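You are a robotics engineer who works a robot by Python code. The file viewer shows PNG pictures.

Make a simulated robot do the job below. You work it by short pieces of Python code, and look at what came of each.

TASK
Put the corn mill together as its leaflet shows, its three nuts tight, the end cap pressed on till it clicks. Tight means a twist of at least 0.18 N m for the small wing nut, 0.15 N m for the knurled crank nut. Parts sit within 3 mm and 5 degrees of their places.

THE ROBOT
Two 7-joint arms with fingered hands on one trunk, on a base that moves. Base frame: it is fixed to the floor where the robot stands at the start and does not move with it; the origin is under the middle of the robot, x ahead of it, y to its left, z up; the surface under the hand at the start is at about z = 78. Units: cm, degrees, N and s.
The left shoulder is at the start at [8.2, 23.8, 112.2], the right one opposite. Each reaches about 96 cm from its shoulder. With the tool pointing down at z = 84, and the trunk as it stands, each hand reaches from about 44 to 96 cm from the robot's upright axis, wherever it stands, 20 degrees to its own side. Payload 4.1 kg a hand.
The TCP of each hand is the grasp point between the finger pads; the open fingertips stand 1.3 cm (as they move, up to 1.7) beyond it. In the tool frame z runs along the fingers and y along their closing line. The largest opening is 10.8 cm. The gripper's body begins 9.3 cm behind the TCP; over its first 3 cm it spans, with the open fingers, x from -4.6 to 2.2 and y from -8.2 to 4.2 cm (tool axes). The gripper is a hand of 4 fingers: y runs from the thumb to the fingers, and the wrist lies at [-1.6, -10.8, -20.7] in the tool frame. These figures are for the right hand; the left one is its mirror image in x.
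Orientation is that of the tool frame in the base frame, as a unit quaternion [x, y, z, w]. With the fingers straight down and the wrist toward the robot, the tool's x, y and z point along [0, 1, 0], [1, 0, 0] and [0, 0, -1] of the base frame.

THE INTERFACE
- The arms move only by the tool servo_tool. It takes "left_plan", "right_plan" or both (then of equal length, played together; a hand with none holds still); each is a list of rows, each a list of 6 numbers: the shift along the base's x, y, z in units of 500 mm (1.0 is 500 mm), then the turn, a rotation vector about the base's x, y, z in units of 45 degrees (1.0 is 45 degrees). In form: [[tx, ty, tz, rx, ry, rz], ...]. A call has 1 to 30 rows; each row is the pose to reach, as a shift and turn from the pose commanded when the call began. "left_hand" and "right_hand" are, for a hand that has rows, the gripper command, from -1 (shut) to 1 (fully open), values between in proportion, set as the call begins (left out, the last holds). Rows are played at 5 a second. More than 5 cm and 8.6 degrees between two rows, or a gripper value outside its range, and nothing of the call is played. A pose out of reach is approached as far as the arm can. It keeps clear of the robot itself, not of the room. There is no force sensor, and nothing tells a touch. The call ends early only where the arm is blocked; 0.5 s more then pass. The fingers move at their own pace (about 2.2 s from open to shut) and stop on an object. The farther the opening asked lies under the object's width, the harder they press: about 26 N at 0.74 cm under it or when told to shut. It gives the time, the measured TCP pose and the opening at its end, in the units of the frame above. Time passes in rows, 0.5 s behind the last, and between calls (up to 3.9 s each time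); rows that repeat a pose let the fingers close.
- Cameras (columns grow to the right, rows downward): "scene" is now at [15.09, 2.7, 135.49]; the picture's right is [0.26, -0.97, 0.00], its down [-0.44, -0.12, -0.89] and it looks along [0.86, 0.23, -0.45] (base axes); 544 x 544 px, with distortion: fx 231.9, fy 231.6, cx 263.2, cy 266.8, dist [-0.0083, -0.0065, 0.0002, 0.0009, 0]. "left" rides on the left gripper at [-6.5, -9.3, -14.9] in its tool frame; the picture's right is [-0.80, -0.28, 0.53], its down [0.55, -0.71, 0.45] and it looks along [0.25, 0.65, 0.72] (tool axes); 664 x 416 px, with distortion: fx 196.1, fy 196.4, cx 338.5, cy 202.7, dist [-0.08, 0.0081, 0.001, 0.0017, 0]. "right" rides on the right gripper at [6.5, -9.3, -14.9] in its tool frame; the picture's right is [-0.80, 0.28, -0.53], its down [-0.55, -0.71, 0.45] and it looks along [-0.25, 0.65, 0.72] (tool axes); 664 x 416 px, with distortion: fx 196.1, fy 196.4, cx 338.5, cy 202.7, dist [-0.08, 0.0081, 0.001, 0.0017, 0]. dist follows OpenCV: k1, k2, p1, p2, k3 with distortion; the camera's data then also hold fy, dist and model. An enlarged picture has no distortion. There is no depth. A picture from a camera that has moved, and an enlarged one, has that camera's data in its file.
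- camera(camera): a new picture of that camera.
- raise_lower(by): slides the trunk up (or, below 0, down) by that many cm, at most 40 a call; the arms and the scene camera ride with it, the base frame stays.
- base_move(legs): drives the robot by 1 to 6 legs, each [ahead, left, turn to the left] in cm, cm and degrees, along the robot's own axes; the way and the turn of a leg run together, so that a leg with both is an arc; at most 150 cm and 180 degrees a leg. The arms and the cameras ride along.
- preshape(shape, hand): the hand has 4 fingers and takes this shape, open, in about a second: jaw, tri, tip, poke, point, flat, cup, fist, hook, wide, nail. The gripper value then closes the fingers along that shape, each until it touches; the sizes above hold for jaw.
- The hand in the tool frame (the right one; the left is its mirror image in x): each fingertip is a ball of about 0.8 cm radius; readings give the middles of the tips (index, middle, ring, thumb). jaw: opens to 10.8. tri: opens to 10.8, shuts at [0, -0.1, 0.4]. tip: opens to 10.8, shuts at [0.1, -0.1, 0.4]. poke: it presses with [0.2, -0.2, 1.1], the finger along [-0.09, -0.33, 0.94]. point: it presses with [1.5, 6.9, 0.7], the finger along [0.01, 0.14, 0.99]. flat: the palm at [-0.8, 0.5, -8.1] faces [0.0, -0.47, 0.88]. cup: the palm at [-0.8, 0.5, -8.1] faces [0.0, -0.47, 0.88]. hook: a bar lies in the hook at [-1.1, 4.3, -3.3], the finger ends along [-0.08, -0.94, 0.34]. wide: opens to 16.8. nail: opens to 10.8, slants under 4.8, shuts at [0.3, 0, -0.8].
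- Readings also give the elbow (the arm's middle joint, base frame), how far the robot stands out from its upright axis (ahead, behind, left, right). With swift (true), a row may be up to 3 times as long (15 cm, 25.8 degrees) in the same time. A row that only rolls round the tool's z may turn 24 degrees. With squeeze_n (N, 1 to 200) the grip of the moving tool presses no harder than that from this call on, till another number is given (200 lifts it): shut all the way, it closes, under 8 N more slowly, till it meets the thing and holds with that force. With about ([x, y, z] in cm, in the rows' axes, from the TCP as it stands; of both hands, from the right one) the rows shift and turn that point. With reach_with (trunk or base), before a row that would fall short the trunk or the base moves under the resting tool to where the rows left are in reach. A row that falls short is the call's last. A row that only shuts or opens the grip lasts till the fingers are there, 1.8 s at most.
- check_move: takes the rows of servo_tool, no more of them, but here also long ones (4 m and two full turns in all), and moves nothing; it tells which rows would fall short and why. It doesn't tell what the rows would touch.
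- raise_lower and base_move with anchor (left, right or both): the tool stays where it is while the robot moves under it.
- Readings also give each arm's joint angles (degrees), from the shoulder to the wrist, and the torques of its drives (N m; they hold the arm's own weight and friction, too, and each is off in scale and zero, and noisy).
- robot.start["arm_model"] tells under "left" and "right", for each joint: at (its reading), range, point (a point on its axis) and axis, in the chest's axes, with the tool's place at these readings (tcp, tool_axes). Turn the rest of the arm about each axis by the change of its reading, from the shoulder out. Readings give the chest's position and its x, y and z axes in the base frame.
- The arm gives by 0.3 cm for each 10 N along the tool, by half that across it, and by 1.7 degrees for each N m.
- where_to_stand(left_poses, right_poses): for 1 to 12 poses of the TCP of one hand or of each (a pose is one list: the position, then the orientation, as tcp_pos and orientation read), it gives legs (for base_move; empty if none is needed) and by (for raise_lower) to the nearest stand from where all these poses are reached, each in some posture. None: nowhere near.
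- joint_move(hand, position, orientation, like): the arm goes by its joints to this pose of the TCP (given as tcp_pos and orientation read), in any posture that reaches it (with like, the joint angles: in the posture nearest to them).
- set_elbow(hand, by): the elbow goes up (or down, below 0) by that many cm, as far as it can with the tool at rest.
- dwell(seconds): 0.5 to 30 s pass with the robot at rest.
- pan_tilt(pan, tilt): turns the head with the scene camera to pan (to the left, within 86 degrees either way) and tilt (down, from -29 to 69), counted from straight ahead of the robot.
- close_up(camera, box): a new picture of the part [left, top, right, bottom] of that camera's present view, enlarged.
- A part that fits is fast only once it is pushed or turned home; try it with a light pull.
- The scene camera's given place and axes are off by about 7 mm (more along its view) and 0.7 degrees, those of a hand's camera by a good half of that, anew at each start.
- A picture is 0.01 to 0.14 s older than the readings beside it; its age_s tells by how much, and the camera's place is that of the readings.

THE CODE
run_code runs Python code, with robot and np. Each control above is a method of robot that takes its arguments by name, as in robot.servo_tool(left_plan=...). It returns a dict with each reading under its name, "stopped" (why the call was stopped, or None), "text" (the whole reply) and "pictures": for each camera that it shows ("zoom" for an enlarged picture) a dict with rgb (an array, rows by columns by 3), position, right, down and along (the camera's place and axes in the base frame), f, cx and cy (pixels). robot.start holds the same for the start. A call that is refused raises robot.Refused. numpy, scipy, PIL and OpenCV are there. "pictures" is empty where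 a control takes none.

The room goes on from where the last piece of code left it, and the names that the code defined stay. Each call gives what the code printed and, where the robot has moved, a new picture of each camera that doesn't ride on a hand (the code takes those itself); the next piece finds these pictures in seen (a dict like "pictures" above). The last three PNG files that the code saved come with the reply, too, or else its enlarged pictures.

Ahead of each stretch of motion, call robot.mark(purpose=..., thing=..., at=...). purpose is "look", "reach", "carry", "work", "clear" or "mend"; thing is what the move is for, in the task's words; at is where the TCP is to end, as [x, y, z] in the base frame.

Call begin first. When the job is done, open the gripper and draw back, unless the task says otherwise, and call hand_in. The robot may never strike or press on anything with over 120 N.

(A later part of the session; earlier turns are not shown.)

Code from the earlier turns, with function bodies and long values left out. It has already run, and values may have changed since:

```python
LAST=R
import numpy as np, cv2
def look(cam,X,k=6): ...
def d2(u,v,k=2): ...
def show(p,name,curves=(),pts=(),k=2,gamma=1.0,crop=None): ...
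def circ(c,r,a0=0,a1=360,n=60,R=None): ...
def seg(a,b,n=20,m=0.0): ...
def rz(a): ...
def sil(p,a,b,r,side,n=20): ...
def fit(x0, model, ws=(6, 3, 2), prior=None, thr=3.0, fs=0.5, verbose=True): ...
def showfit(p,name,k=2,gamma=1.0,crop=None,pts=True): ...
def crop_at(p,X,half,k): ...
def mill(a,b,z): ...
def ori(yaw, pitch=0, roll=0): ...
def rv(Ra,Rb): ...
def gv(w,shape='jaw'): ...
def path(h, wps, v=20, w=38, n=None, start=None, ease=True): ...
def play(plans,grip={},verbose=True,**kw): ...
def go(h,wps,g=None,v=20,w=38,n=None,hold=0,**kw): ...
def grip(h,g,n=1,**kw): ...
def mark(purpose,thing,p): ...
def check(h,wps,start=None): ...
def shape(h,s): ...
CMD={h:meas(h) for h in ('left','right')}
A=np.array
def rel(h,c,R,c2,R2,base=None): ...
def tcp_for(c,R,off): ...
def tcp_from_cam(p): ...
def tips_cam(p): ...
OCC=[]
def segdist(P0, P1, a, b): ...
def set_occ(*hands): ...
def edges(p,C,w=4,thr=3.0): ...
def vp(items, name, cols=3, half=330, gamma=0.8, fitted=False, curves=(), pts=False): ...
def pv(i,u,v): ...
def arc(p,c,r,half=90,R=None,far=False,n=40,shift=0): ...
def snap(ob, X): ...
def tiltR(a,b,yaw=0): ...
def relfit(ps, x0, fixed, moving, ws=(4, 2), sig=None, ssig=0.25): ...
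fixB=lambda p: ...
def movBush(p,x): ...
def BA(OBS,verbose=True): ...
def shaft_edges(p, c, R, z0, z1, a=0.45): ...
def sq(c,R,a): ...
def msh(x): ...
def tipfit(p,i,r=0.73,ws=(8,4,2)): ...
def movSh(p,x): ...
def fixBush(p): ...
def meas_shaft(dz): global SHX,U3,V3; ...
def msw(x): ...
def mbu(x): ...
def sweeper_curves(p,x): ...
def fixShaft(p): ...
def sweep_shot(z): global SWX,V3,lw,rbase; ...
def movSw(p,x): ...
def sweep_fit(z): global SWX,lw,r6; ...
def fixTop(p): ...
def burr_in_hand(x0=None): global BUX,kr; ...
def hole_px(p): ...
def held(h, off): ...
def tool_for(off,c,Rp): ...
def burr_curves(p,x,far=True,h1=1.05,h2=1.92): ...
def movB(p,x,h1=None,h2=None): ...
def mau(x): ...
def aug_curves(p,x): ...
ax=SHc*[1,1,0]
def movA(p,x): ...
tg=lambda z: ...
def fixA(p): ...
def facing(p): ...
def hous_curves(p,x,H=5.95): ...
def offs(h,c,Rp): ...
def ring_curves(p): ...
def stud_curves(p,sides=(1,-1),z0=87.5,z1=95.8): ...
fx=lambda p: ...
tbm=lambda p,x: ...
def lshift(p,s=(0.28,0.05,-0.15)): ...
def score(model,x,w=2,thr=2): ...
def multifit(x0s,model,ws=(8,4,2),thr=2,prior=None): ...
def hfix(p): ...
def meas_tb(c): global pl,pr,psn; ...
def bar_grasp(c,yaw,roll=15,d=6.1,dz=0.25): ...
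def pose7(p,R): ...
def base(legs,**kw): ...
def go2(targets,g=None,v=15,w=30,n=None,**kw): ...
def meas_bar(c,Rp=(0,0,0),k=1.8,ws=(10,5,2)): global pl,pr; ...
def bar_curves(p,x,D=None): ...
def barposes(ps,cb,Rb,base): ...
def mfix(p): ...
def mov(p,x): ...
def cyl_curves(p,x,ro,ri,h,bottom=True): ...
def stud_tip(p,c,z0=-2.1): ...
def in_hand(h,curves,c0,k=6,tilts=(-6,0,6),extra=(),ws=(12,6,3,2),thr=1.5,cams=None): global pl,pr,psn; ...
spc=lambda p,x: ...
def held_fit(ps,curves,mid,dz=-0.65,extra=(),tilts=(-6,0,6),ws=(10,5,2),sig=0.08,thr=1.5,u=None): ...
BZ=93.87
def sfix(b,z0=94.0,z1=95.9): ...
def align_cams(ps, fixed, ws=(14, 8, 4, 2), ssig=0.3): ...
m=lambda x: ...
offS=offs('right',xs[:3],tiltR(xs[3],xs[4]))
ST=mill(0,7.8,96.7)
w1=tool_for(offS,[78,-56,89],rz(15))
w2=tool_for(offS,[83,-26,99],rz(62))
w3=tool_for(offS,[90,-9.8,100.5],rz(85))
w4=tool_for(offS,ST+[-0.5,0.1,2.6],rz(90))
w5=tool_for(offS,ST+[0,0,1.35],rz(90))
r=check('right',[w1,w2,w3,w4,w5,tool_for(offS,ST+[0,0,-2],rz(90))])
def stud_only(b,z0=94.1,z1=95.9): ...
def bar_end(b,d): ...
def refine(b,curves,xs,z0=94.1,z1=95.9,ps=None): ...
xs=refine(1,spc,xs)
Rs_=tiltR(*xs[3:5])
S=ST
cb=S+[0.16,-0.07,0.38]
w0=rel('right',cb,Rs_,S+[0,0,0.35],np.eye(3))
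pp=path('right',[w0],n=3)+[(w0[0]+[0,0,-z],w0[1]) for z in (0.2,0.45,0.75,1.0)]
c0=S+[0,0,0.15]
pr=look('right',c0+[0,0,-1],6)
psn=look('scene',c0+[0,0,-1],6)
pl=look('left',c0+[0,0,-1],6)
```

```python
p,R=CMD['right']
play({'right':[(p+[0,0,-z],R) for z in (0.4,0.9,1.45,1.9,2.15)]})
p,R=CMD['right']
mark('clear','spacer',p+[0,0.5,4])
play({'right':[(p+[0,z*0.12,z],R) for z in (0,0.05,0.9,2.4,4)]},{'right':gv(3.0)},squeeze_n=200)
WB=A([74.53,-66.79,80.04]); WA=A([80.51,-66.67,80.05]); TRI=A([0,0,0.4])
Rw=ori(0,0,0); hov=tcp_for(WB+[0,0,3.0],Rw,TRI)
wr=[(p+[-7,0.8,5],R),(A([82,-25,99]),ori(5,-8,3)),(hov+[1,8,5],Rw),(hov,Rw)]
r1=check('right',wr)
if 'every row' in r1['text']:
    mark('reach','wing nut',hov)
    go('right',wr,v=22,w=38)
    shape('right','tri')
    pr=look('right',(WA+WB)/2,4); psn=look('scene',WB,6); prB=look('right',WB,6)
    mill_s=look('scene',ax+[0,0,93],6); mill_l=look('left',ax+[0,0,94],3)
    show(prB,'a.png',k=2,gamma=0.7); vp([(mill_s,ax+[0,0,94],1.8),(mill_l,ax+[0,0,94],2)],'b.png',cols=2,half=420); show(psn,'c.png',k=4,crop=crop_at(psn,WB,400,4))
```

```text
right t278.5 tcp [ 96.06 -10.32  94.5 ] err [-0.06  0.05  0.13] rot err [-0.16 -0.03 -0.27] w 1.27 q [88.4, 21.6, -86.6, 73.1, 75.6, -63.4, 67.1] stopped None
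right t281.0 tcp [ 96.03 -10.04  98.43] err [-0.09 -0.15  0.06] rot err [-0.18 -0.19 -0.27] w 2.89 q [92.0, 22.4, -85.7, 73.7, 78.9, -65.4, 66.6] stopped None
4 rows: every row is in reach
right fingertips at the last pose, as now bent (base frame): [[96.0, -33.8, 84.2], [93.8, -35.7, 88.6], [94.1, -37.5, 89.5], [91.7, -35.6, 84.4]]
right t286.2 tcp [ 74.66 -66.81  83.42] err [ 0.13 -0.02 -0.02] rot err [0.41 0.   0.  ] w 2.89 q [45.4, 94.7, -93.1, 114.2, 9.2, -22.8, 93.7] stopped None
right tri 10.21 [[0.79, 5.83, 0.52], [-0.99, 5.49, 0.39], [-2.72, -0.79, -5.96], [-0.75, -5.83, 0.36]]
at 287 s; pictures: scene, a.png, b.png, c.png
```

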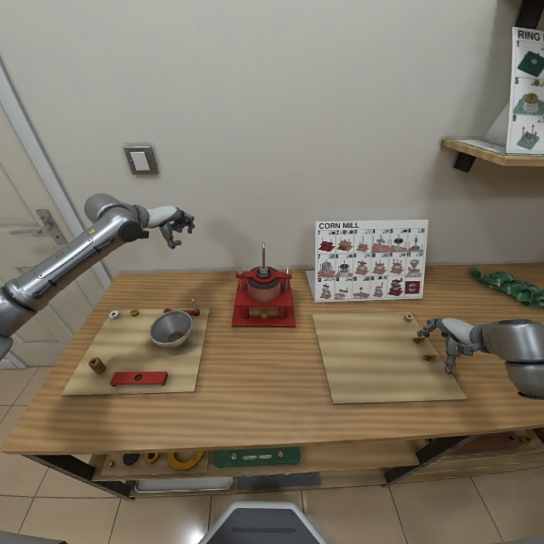

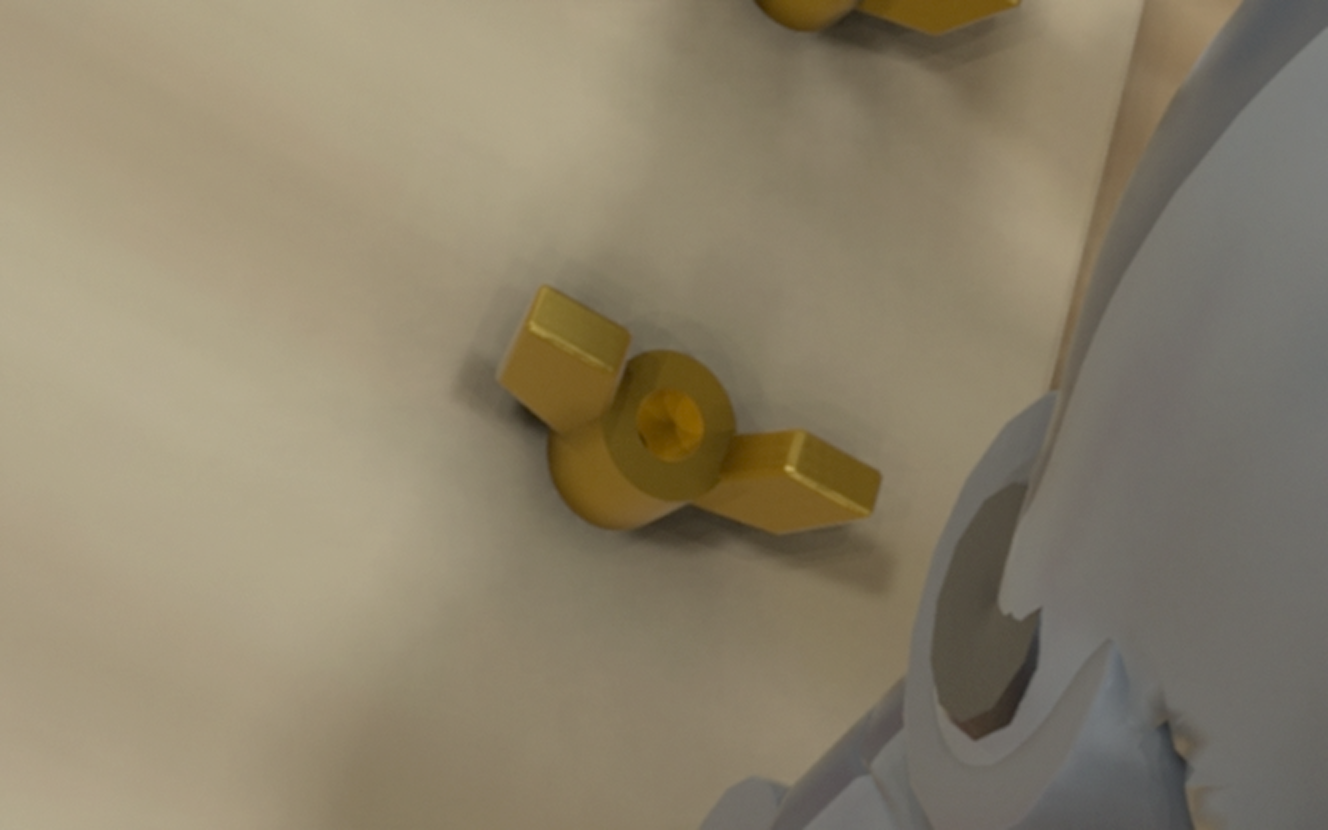

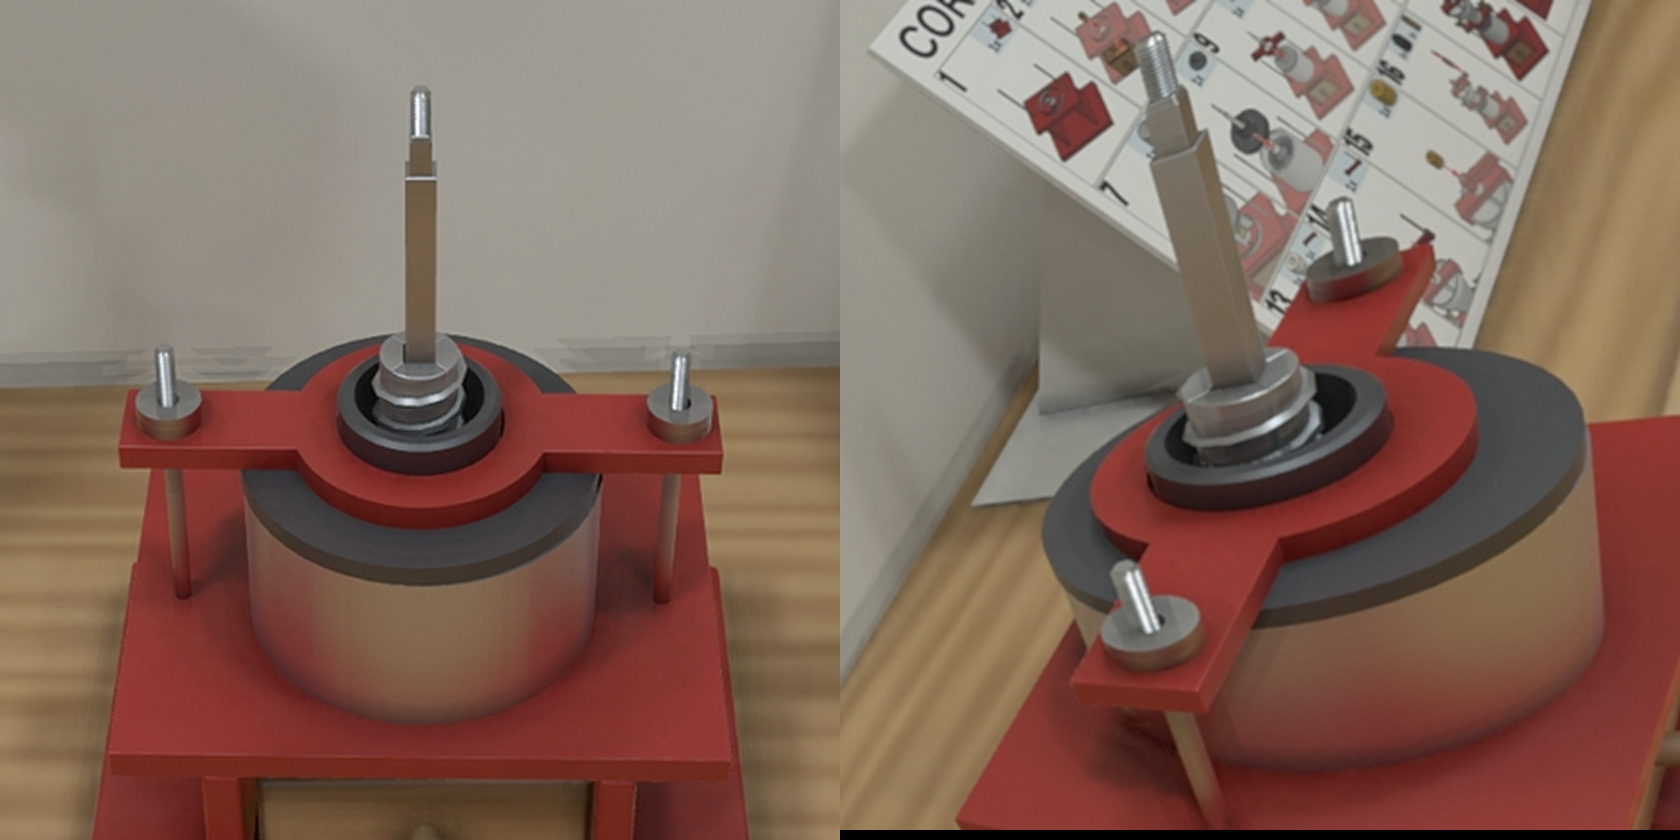

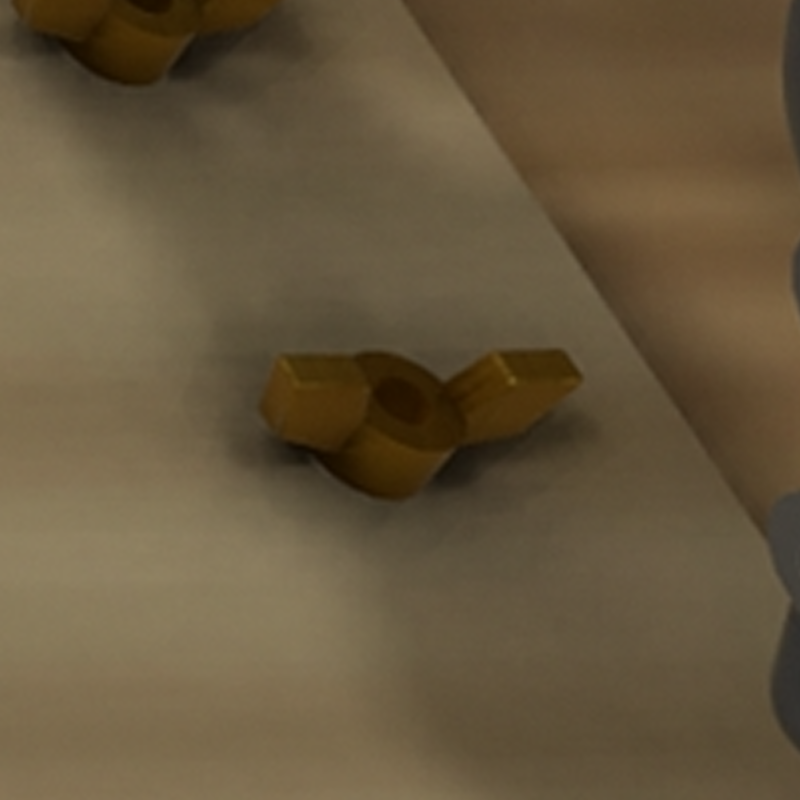

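```python
OCC.clear()
def hub_curves(p,c,R,ro,ri,h):
    return [circ(c,ro,-60,60,20,R),circ(c,ro,120,240,20,R),circ(c,ri,R=R,n=24),arc(p,c-R[:,2]*h,ro,60,R,n=20)]
y=fit([*WB,0.75,0.35,1.25],lambda y:[(p,c) for p in (prB,psn) for c in hub_curves(p,y[:3],np.eye(3),*y[3:])],ws=(10,5,2),thr=1.5,prior=lambda y:[(y[2]-y[5]-78.8)/0.02])
c=y[:3]
def onplane(ob,p0,n):
    o,d=ob[0].ray(ob[1],ob[2]); return o+d*((p0-o)@n)/(d@n)
for hw in (0.2,0.22):
    print(hw,[np.round(onplane((prB,*d2(u,v)),c+[sx*hw,0,0],A([1,0,0.]))-c,2)[1:].tolist() for u,v,sx in [(792,470,-1),(803,431,1),(872,515,-1),(881,476,1),(780,533,-1),(690,503,-1),(617,372,-1),(630,330,1),(533,328,-1),(545,287,1),(498,378,-1),(555,432,-1)]])
showfit(prB,'a.png',gamma=0.7)
```

```text
fit [ 74.39 -66.8   80.14   0.75   0.39   1.14] n 126 med px 0.73
0.2 [[-0.99, 0.7], [-0.98, 0.67], [-1.86, 0.74], [-1.85, 0.69], [-1.61, -0.52], [-0.81, -0.93], [0.85, 0.61], [0.89, 0.63], [1.68, 0.52], [1.73, 0.51], [1.46, -0.67], [0.65, -1.06]]
0.22 [[-0.98, 0.74], [-1.0, 0.63], [-1.84, 0.77], [-1.87, 0.66], [-1.59, -0.48], [-0.79, -0.88], [0.86, 0.65], [0.88, 0.6], [1.69, 0.56], [1.72, 0.47], [1.47, -0.63], [0.66, -1.01]]
at 287 s; pictures: a.png
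```

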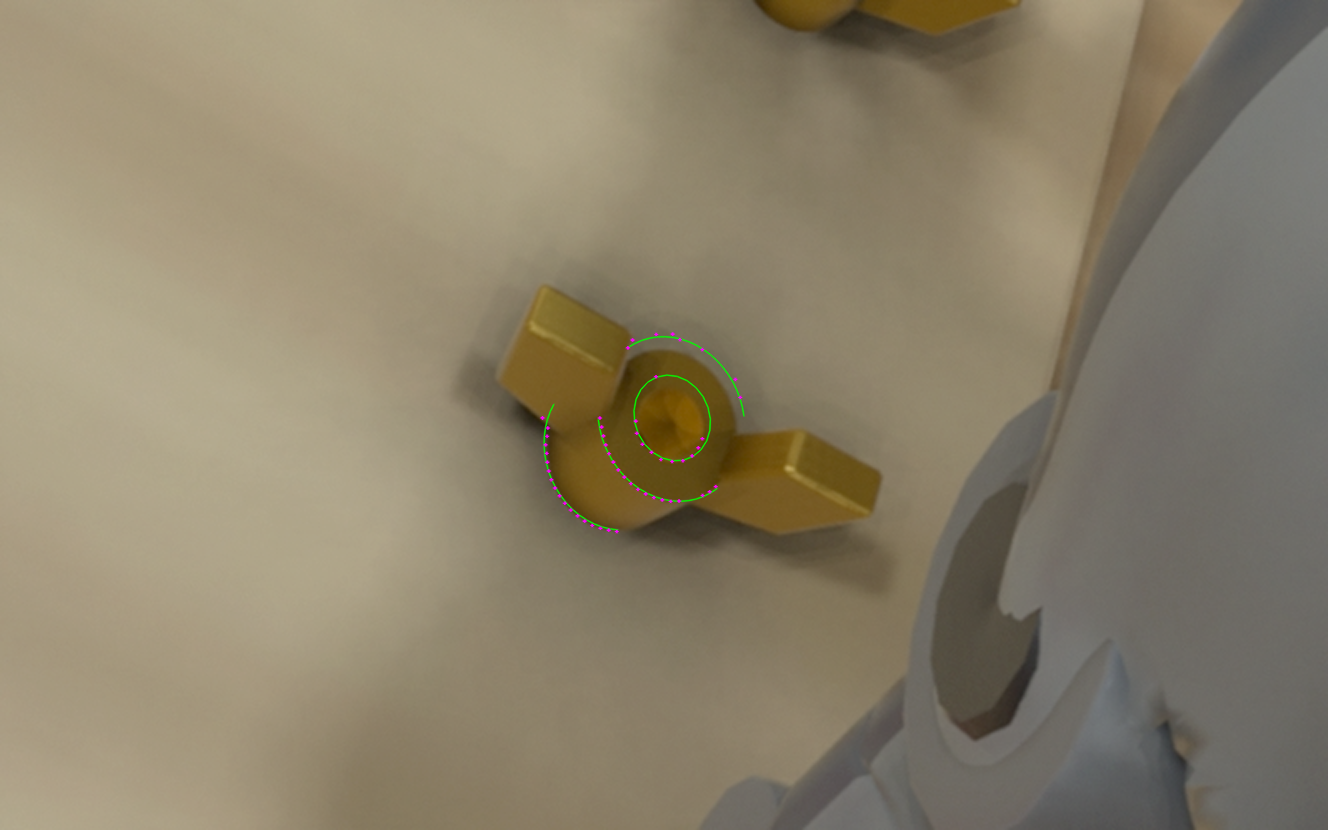

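```python
WN=[0.68,0.31,1.15,0.2,0.93,1.78,0.68,1.54,-0.52,-0.92]
def wn_curves(p,x,D=None,wings=(1,-1)):
    ro,ri,h,hw,r1,r2,zt,r3,z3,z4=WN if D is None else D
    c=A(x[:3]); R=tiltR(*x[3:6]); W=lambda a,b,z:c+R@A([a,b,z]); o,_=p.pose(); ol=R.T@(o-c); sx=1 if ol[0]>0 else -1
    out=[circ(c,ro,-55,55,16,R),circ(c,ro,125,235,16,R),circ(c,ri,R=R,n=20),arc(p,c-R[:,2]*h,ro,65,R,n=20)]
    for sy in wings:
        out+=[seg(W(-sx*hw,sy*r1,zt),W(-sx*hw,sy*r2,zt),10,.12),seg(W(sx*hw,sy*r1,zt),W(sx*hw,sy*r2,zt),10,.12),seg(W(sx*hw,sy*r2,zt),W(sx*hw,sy*r3,z3),12,.1),
              seg(W(sx*hw,sy*r3,z3),W(sx*hw,sy*(ro+.05),z4),10,.15),seg(W(-hw,sy*r2,zt),W(hw,sy*r2,zt),5,.2),seg(W(-hw,sy*r1,zt),W(hw,sy*r1,zt),5,.2)]
    return out
y=fit([74.38,-66.8,80.05,0,*WN],lambda y:[(prB,c) for c in wn_curves(prB,[*y[:3],0,0,y[3]],y[4:])],ws=(5,3,2),thr=1.5,prior=lambda y:[(y[2]-y[6]-78.8)/0.005])
showfit(prB,'a.png',gamma=0.7,k=4,crop=crop_at(prB,y[:3],500,4),pts=False)
WN=list(y[4:]); xw=A([*y[:3],0,0,y[3]])
show(psn,'c.png',wn_curves(psn,xw),k=4,crop=crop_at(psn,WB,400,4))
```

```text
fit [ 74.4  -66.86  79.96   1.19   0.7    0.34   1.16   0.2    0.87   1.88   0.82   1.52  -0.53  -0.85] n 175 med px 0.16
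at 287 s; pictures: a.png, c.png
```

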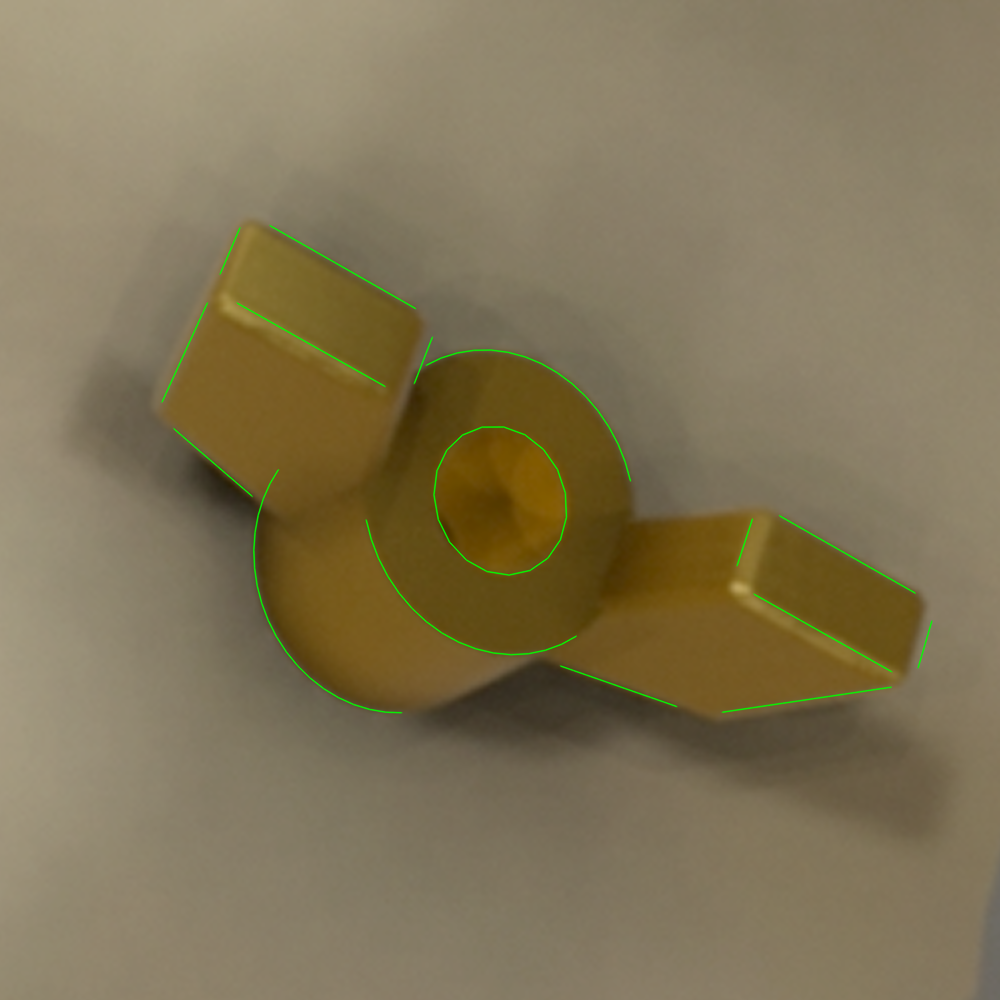

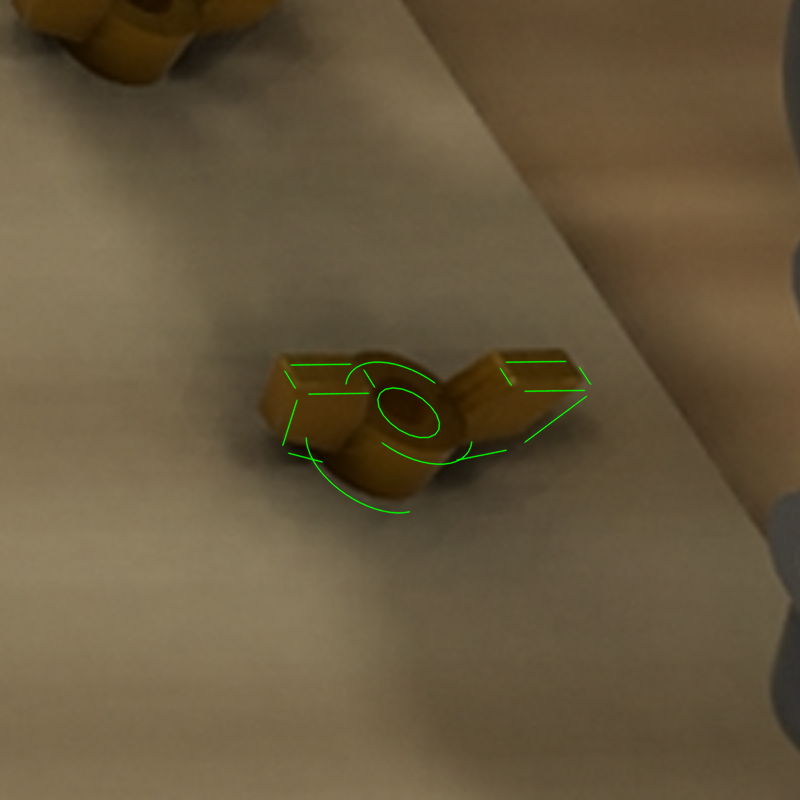

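```python
WN=[0.7,0.34,1.16,0.2,0.9,1.85,0.82,1.52,-0.53,-0.87]
tp,Rc=tcp_from_cam(prB); p,R=CMD['right']; Rw=ori(1.2,0,0)
d=A([xw[0],xw[1],79.72])-(tp+Rw@A([-0.02,-0.1,0.4])); print(d)
mark('reach','wing nut',p+d)
go('right',[(p+d*[1,1,0.1],Rw),(p+d,Rw)],g=gv(2.8),n=7)
pr=look('right',xw[:3],6); set_occ('right')
y=fit(xw[[0,1,2,5]],lambda y:[(pr,c) for c in wn_curves(pr,[*y[:3],0,0,y[3]])],ws=(8,4,2),thr=1.5,prior=lambda y:[(y[2]-79.96)/0.05])
tp,Rc=tcp_from_cam(pr); e=Rc.T@(y[:3]-tp); print('nut in tool',e,LAST['right_fingertips'])
showfit(pr,'b.png',gamma=0.7,pts=False)
if abs(e[0])<0.2 and abs(e[1])<0.35:
    grip('right',-1,squeeze_n=9)
    print(LAST['right_fingertips'])
    p,R=CMD['right']
    mark('carry','wing nut',p+[0,0,4])
    play({'right':[(p+[0,0,z],R) for z in (0.5,1.2,2,2.8,3.6,4.2)]})
    c0=y[:3]+[0,0,4.2]
    pr=look('right',c0,6); psn=look('scene',c0,6)
    print(LAST['right_fingertips'])
    vp([(pr,c0,2),(psn,c0,5)],'a.png',cols=2,half=400,gamma=0.6)
```

```text
[-0.04 -0.15 -3.43]
right t289.0 tcp [ 74.57 -67.    80.14] err [ 0.08 -0.05  0.13] rot err [ 0.22  0.29 -0.21] w 2.85 q [41.7, 91.1, -92.3, 109.4, 2.3, -21.1, 98.6] stopped None
fit [ 74.19 -66.78  80.38  -0.27] n 71 med px 0.77
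nut in tool [ 0.14 -0.52 -0.26] [[0.88, 2.15, 0.33], [-0.91, 1.97, 0.36], [-2.72, -0.79, -5.96], [-0.18, -2.04, 0.19]]
at 289 s; pictures: scene, b.png
```

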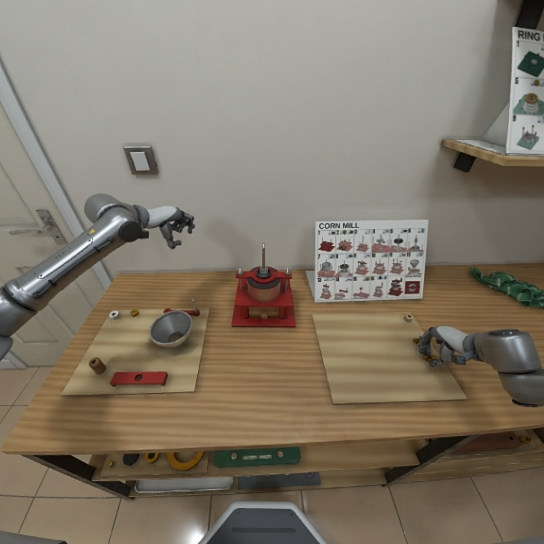

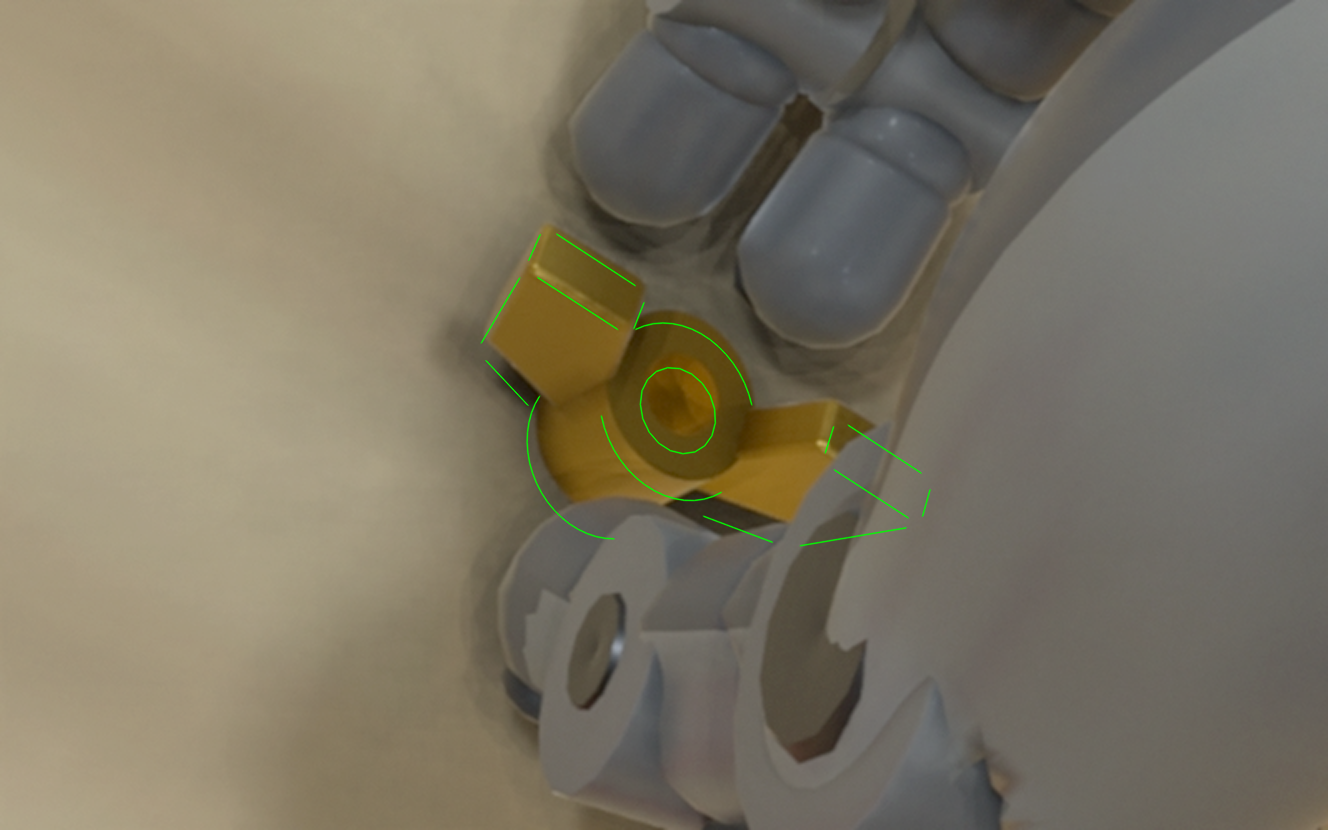

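```python
y2=multifit([[74.4+a,-66.86+b,1] for a in (-.1,.1) for b in (-.1,.1)],lambda y:[(pr,c) for c in wn_curves(pr,[y[0],y[1],79.96,0,0,y[2]])],ws=(8,4,2),thr=1.5)
y=A([y2[0],y2[1],79.96]); e=Rc.T@(y-tp); print('nut in tool',e)
if abs(e[0])<0.25 and abs(e[1])<0.35:
    grip('right',-1,squeeze_n=9)
    print(LAST['right_fingertips'])
    p,R=CMD['right']
    mark('carry','wing nut',p+[0,0,4])
    play({'right':[(p+[0,0,z],R) for z in (0.5,1.2,2,2.8,3.6,4.2)]})
    c0=y[:3]+[0,0,4.2]
    pr=look('right',c0,6); psn=look('scene',c0,6)
    print(LAST['right_fingertips'])
    vp([(pr,c0,2),(psn,c0,5)],'a.png',cols=2,half=400,gamma=0.6)
```

```text
fit [ 74.59 -66.94   1.06] n 122 med px 0.41
nut in tool [-0.03 -0.12  0.16]
right t290.7 tcp [ 74.54 -67.03  80.14] err [ 0.05 -0.08  0.13] rot err [ 0.06  0.32 -0.21] w 0.72 q [41.7, 91.2, -92.3, 109.4, 2.3, -21.1, 98.6] stopped None
[[0.87, 0.92, 0.42], [-0.88, 0.8, 0.39], [-2.69, -0.8, -6.39], [-0.02, -1.27, 0.31]]
right t292.4 tcp [ 74.5  -67.03  84.43] err [ 0.01 -0.09  0.22] rot err [ 0.03  0.16 -0.47] w 0.69 q [47.8, 95.7, -95.3, 114.8, 10.2, -22.1, 92.4] stopped None
[[0.97, 0.92, 0.38], [-0.88, 0.8, 0.39], [-2.75, -0.42, -7.08], [-0.02, -1.27, 0.31]]
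at 292 s; pictures: scene, a.png
```

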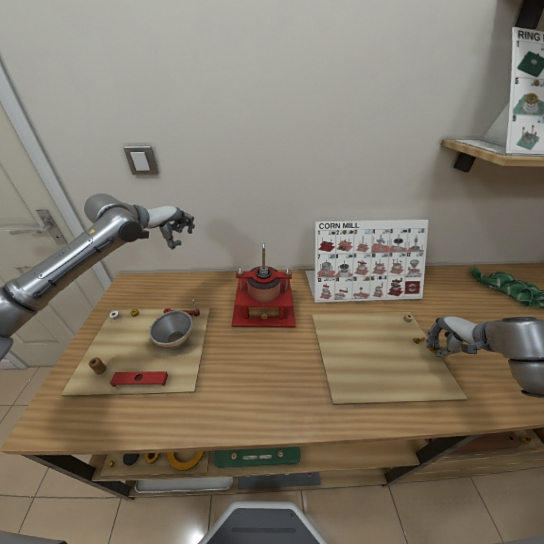

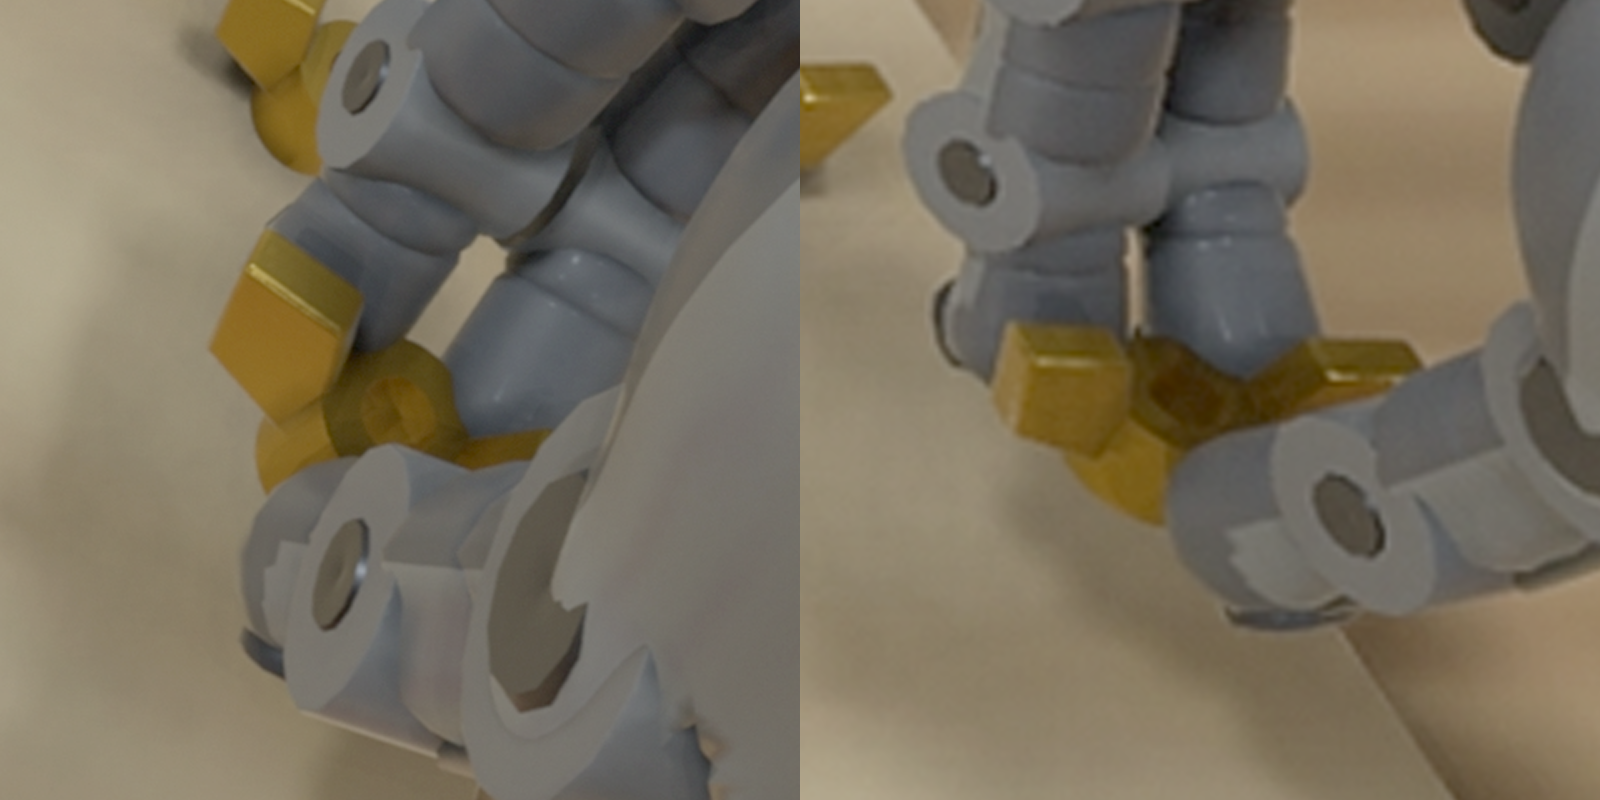

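```python
def occ_tight(h,f=0.9):
    set_occ(h); OCC[:]=[(a_,b_,r_*f) for a_,b_,r_ in OCC]
occ_tight('right')
tp,Rc=tcp_from_cam(pr); c0=tp+Rc@A([0,-0.02,0.16])
x0=A([*c0,0,0,0])
xw=multifit([x0+[0,0,0,a,b,g] for a in (-3,3) for b in (-4,4) for g in (-3,3)],lambda x:[(pr,c) for c in wn_curves(pr,x)],ws=(8,4,2),thr=1.5,prior=lambda x:[(x[2]-c0[2])/0.02])
offW=(Rc.T@(xw[:3]-tp),Rc.T@tiltR(*xw[3:]))
print(offW[0],rv(offW[1],ori(0,0,0).T))
vp([(pr,c0,2)],'b.png',cols=1,half=400,gamma=0.6,fitted=True)
ST=mill(0,-7.8,96.7)
w1=tool_for(offW,[77,-58,89],rz(5)); w2=tool_for(offW,[88,-36,98.5],rz(22)); w3=tool_for(offW,ST+[-1,-1,3.3],rz(29)); w4=tool_for(offW,ST+[0,0,1.16+0.5],rz(30))
r=check('right',[w1,w2,w3,w4])
if np.abs(xw[3:]).max()<12:
    mark('carry','wing nut',w4[0])
    go('right',[w1,w2,w3,w4],v=17,w=25)
    c0,_=held('right',offW)
    pr=look('right',c0+[0,0,-1],6); psn=look('scene',c0+[0,0,-1],6); pl=look('left',c0+[0,0,-1],6)
    print(LAST['right_fingertips'])
    vp([(pr,c0+[0,0,-1],1.6),(psn,c0+[0,0,-1],5),(pl,c0+[0,0,-1],3)],'a.png',half=330)
```

```text
fit [ 74.46 -66.96  84.16  -3.17   2.96  -3.89] n 65 med px 0.30
[0.07 0.01 0.16] [ 2.77 -3.17  4.76]
4 rows: every row is in reach
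right fingertips at the last pose, as now bent (base frame): [[98.3, 12.8, 98.3], [99.8, 11.7, 98.2], [100.8, 9.1, 105.5], [97.9, 10.4, 98.2]]
right t296.7 tcp [ 96.07 -25.85  98.64] err [ 0.09 -0.23  0.12] rot err [-0.06 -0.27 -0.24] w 0.57 q [93.0, 51.2, -102.9, 100.3, 64.3, -29.7, 54.3] stopped None
[[0.97, 0.92, 0.38], [-0.94, 0.75, 0.38], [-2.75, -0.42, -7.08], [-0.02, -1.27, 0.31]]
at 297 s; pictures: scene, b.png, a.png
```

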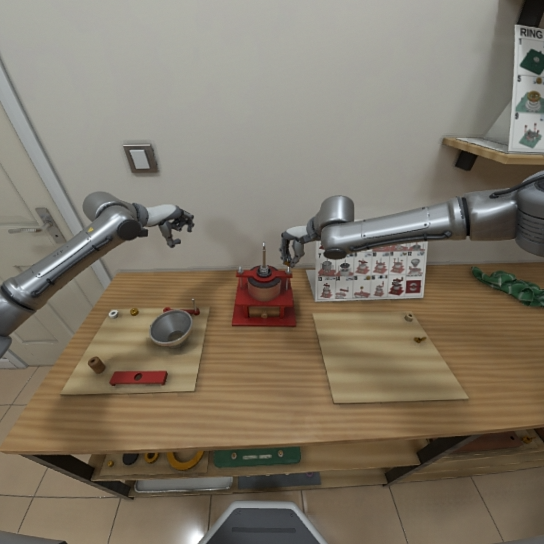

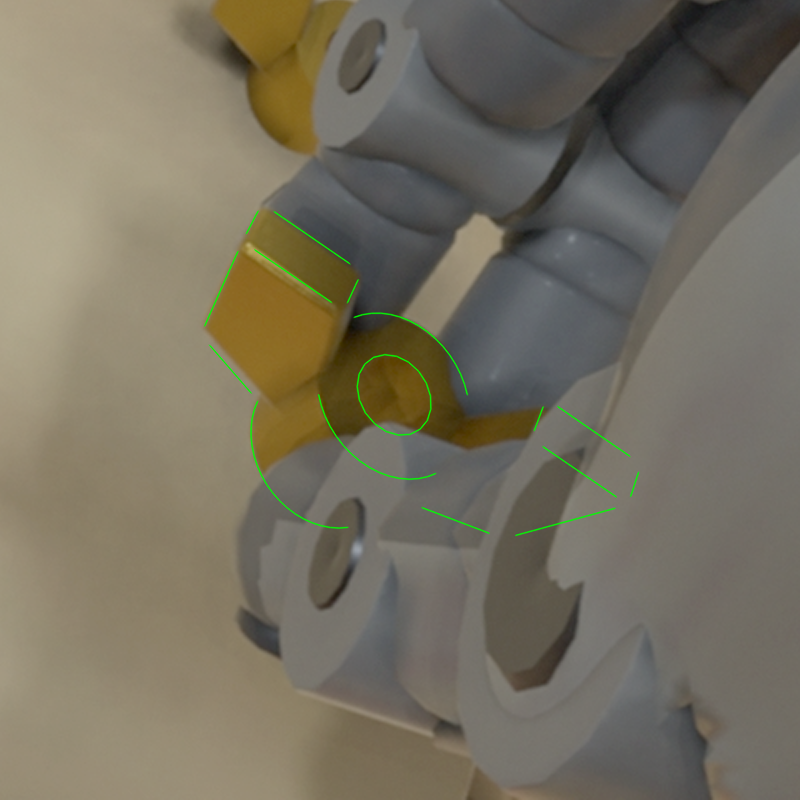

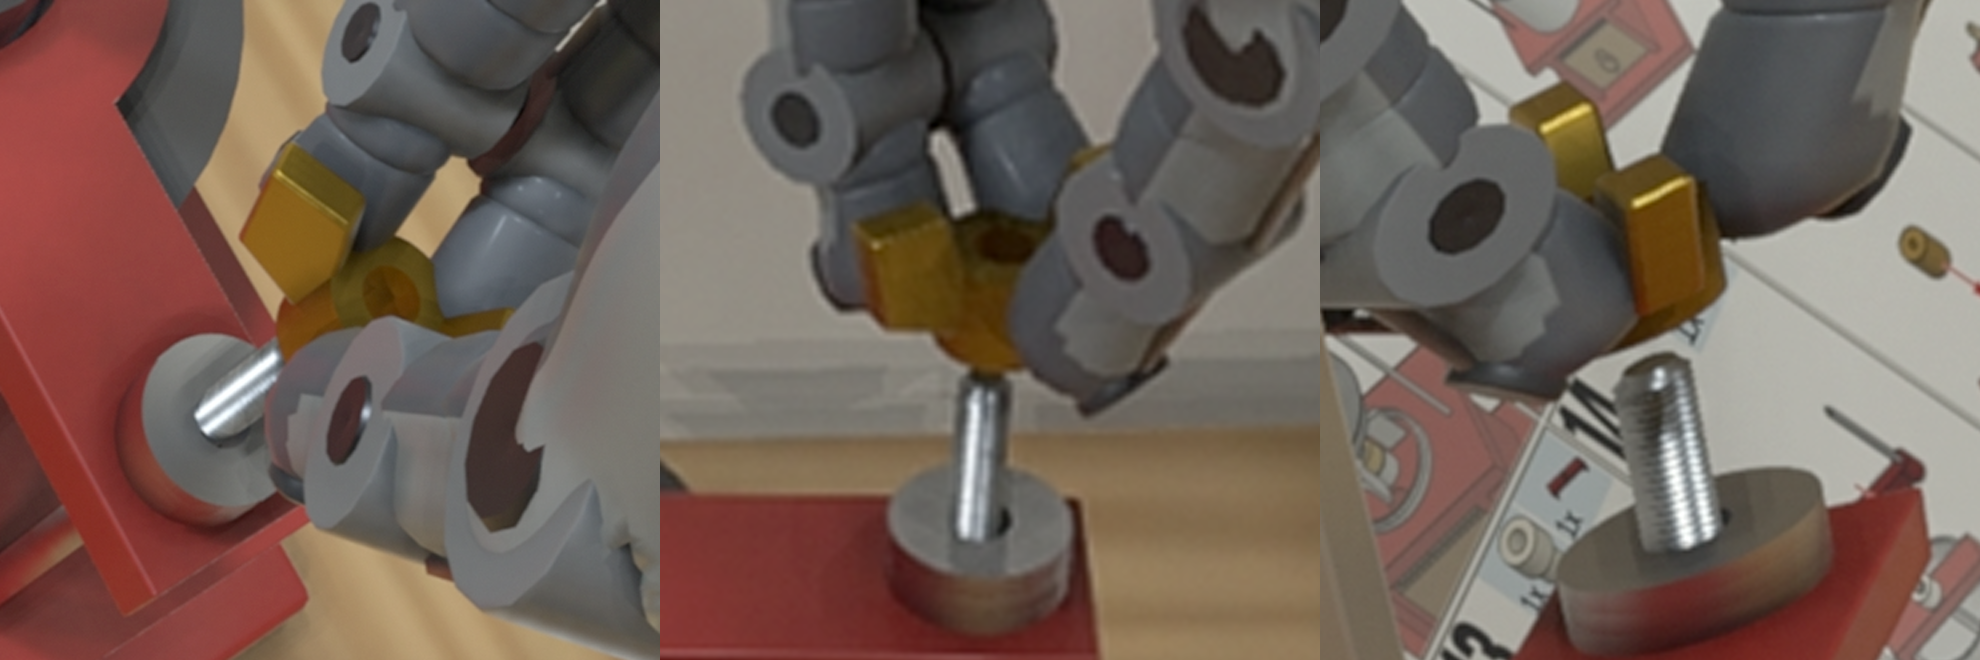

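```python
SPZ=94.67
def spfix(b,off=(-0.03,-0.03),stud=True,z1=96.3):
    S=mill(0,7.8*b,0); c=S+[off[0],off[1],SPZ]
    def f(p):
        out=[arc(p,c,1.0,140,n=60),arc(p,c-[0,0,0.8],1.0,60,n=24)]
        if stud: out+=[sil(p,S+[0,0,95.3],S+[0,0,z1],0.3,s,n=10) for s in (1,-1)]
        return out
    return f
occ_tight('right')
lshift(pl,(0.08,0.0,-0.05)); align_cams([psn,pl,pr],spfix(-1),ws=(10,5,2))
m=lambda x:[(p,c) for p in (psn,pl,pr) for c in wn_curves(p,x)]
xw=multifit([[*(c0+[0,dt,dz]),a,b,30] for a in (-3,3) for b in (-3,3) for dz in (0,0.2) for dt in (0,-0.2)],m,ws=(8,4,2),thr=1.5)
xw=relfit([pr,psn,pl],xw,spfix(-1),wn_curves,ws=(3,2),ssig=0.15)
Rn=tiltR(*xw[3:]); cb=xw[:3]-1.16*Rn[:,2]; print('bottom - stud',cb-ST)
vp([(pr,c0+[0,0,-1],1.6),(psn,c0+[0,0,-1],5),(pl,c0+[0,0,-1],3)],'a.png',half=330,fitted=True,curves=[circ(ST,0.19)])
```

```text
fit [-0.09  0.05 -0.03] n 107 med px 0.17
fit [-0.17  0.35 -0.17] n 105 med px 0.16
fit [ 0.04  0.07 -0.14] n 80 med px 0.10
fit [ 95.99 -25.61  98.35   1.18  -1.51  25.47] n 242 med px 0.55
fit [ 96.   -25.61  98.35   0.76  -1.68  25.32  -0.16   0.33  -0.18   0.02   0.07  -0.09  -0.07   0.05  -0.06] n 532 med px 0.28
bottom - stud [ 0.09 -0.05  0.49]
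at 297 s; pictures: a.png
```

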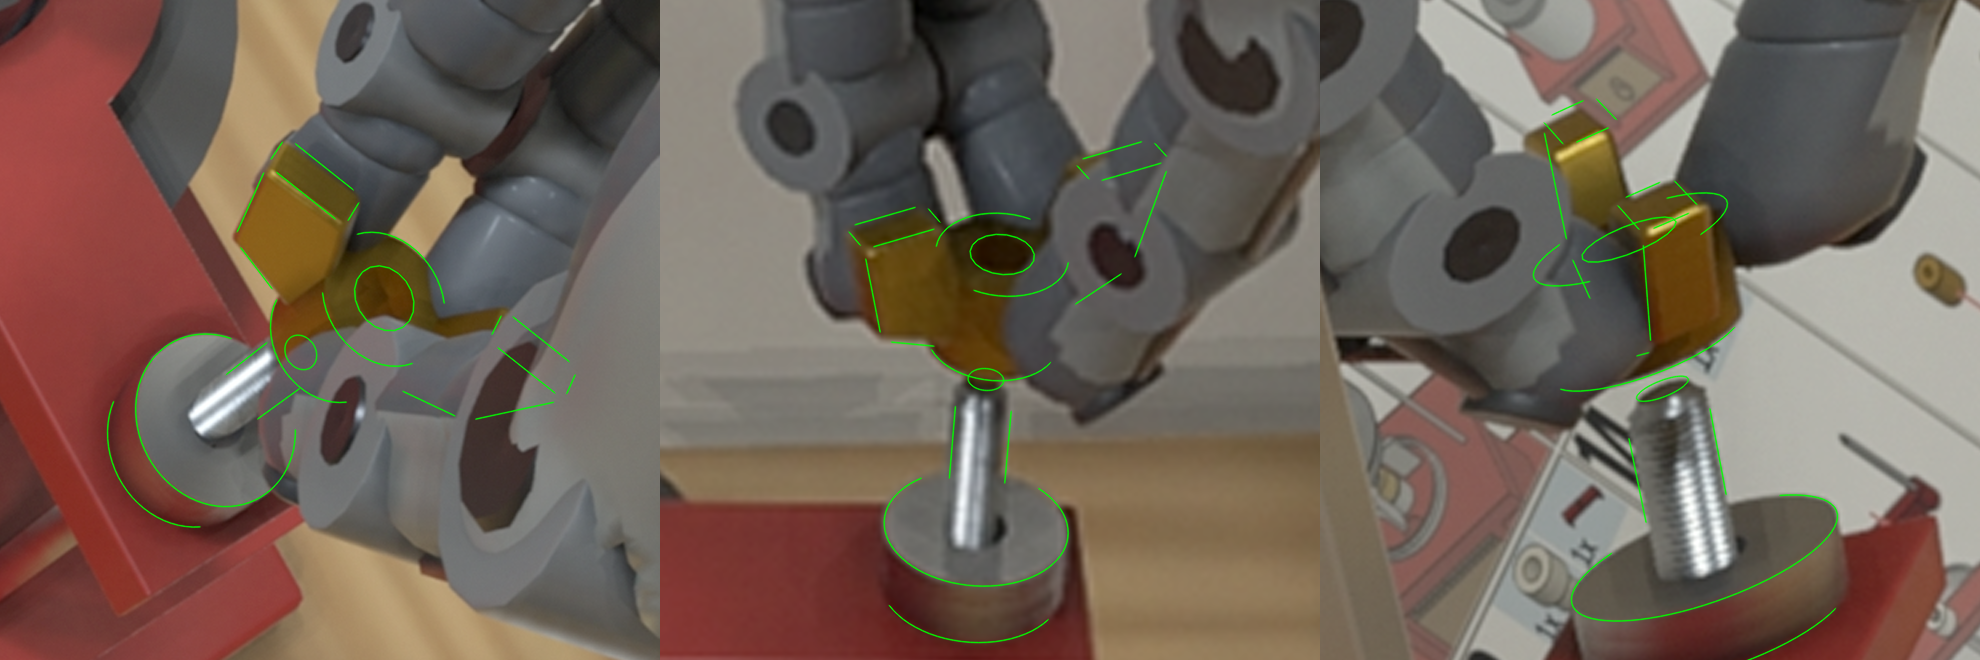

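```python
cb=ST+[0.07,-0.055,0.49]
w0=rel('right',cb,tiltR(0.6,-1.2),ST+[0,0,0.4],np.eye(3))
mark('carry','wing nut',w0[0]+[0,0,-0.9])
pp=path('right',[w0],n=2)+[(w0[0]+[0,0,-z],w0[1]) for z in (0.2,0.45,0.7,0.9)]
play({'right':pp})
print(LAST['right_fingertips'],LAST['right_joint torques'])
def nut_fit(b,c0,yaw,h='right',dzs=(0,0.2,-0.2),dyaw=(0,),name='a.png',cams=None):
    global pr,pl,psn
    pr=look('right',c0+[0,0,-.5],6); psn=look('scene',c0+[0,0,-.5],6); pl=look('left',c0+[0,0,-.5],6)
    occ_tight(h); S=mill(0,7.8*b,0)
    ps=[{'right':pr,'left':pl,'scene':psn}[c] for c in (cams or ('right','scene','left'))]
    lshift(pl,(0.0,0.1,-0.1)); align_cams(ps,spfix(b,stud=False),ws=(10,5,2))
    m=lambda x:[(p,c) for p in ps for c in wn_curves(p,x)]
    x=multifit([[S[0],S[1],c0[2]+dz,0,0,yaw+dy] for dz in dzs for dy in dyaw],m,ws=(8,4,2),thr=1.5)
    print('bottom above the spacer %.2f'%(x[2]-1.16-SPZ),'off axis',x[:2]-1.16*tiltR(*x[3:])[:2,2]-S[:2])
    vp([(pr,c0+[0,0,-.5],1.6 if h=='right' else 3),(psn,c0+[0,0,-.5],5),(pl,c0+[0,0,-.5],3 if h=='right' else 1.6)],name,half=330,fitted=True)
    return x
xw=nut_fit(-1,ST+[0,0,1.16-0.45],25)
```

```text
right t298.4 tcp [ 95.96 -25.68  97.51] err [ 0.02 -0.13 -0.02] rot err [-0.04  0.01 -0.04] w 0.57 q [92.9, 50.0, -103.5, 99.0, 66.6, -29.8, 52.7] stopped None
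[[1.05, 0.85, 0.57], [-0.91, 0.85, 0.33], [-2.75, -0.42, -7.08], [-0.02, -1.27, 0.31]] [23.49, 8.74, 8.0, -2.21, -1.26, 1.06, 0.31]
fit [-0.03  0.01 -0.12] n 66 med px 0.11
fit [-0.01  0.06 -0.09] n 86 med px 0.21
fit [-0.17  0.36 -0.16] n 86 med px 0.13
fit [ 95.94 -25.48  97.33  -1.05   0.31  24.15] n 222 med px 0.61
bottom above the spacer 1.50 off axis [-0.01  0.04]
at 298 s; pictures: scene, a.png
```

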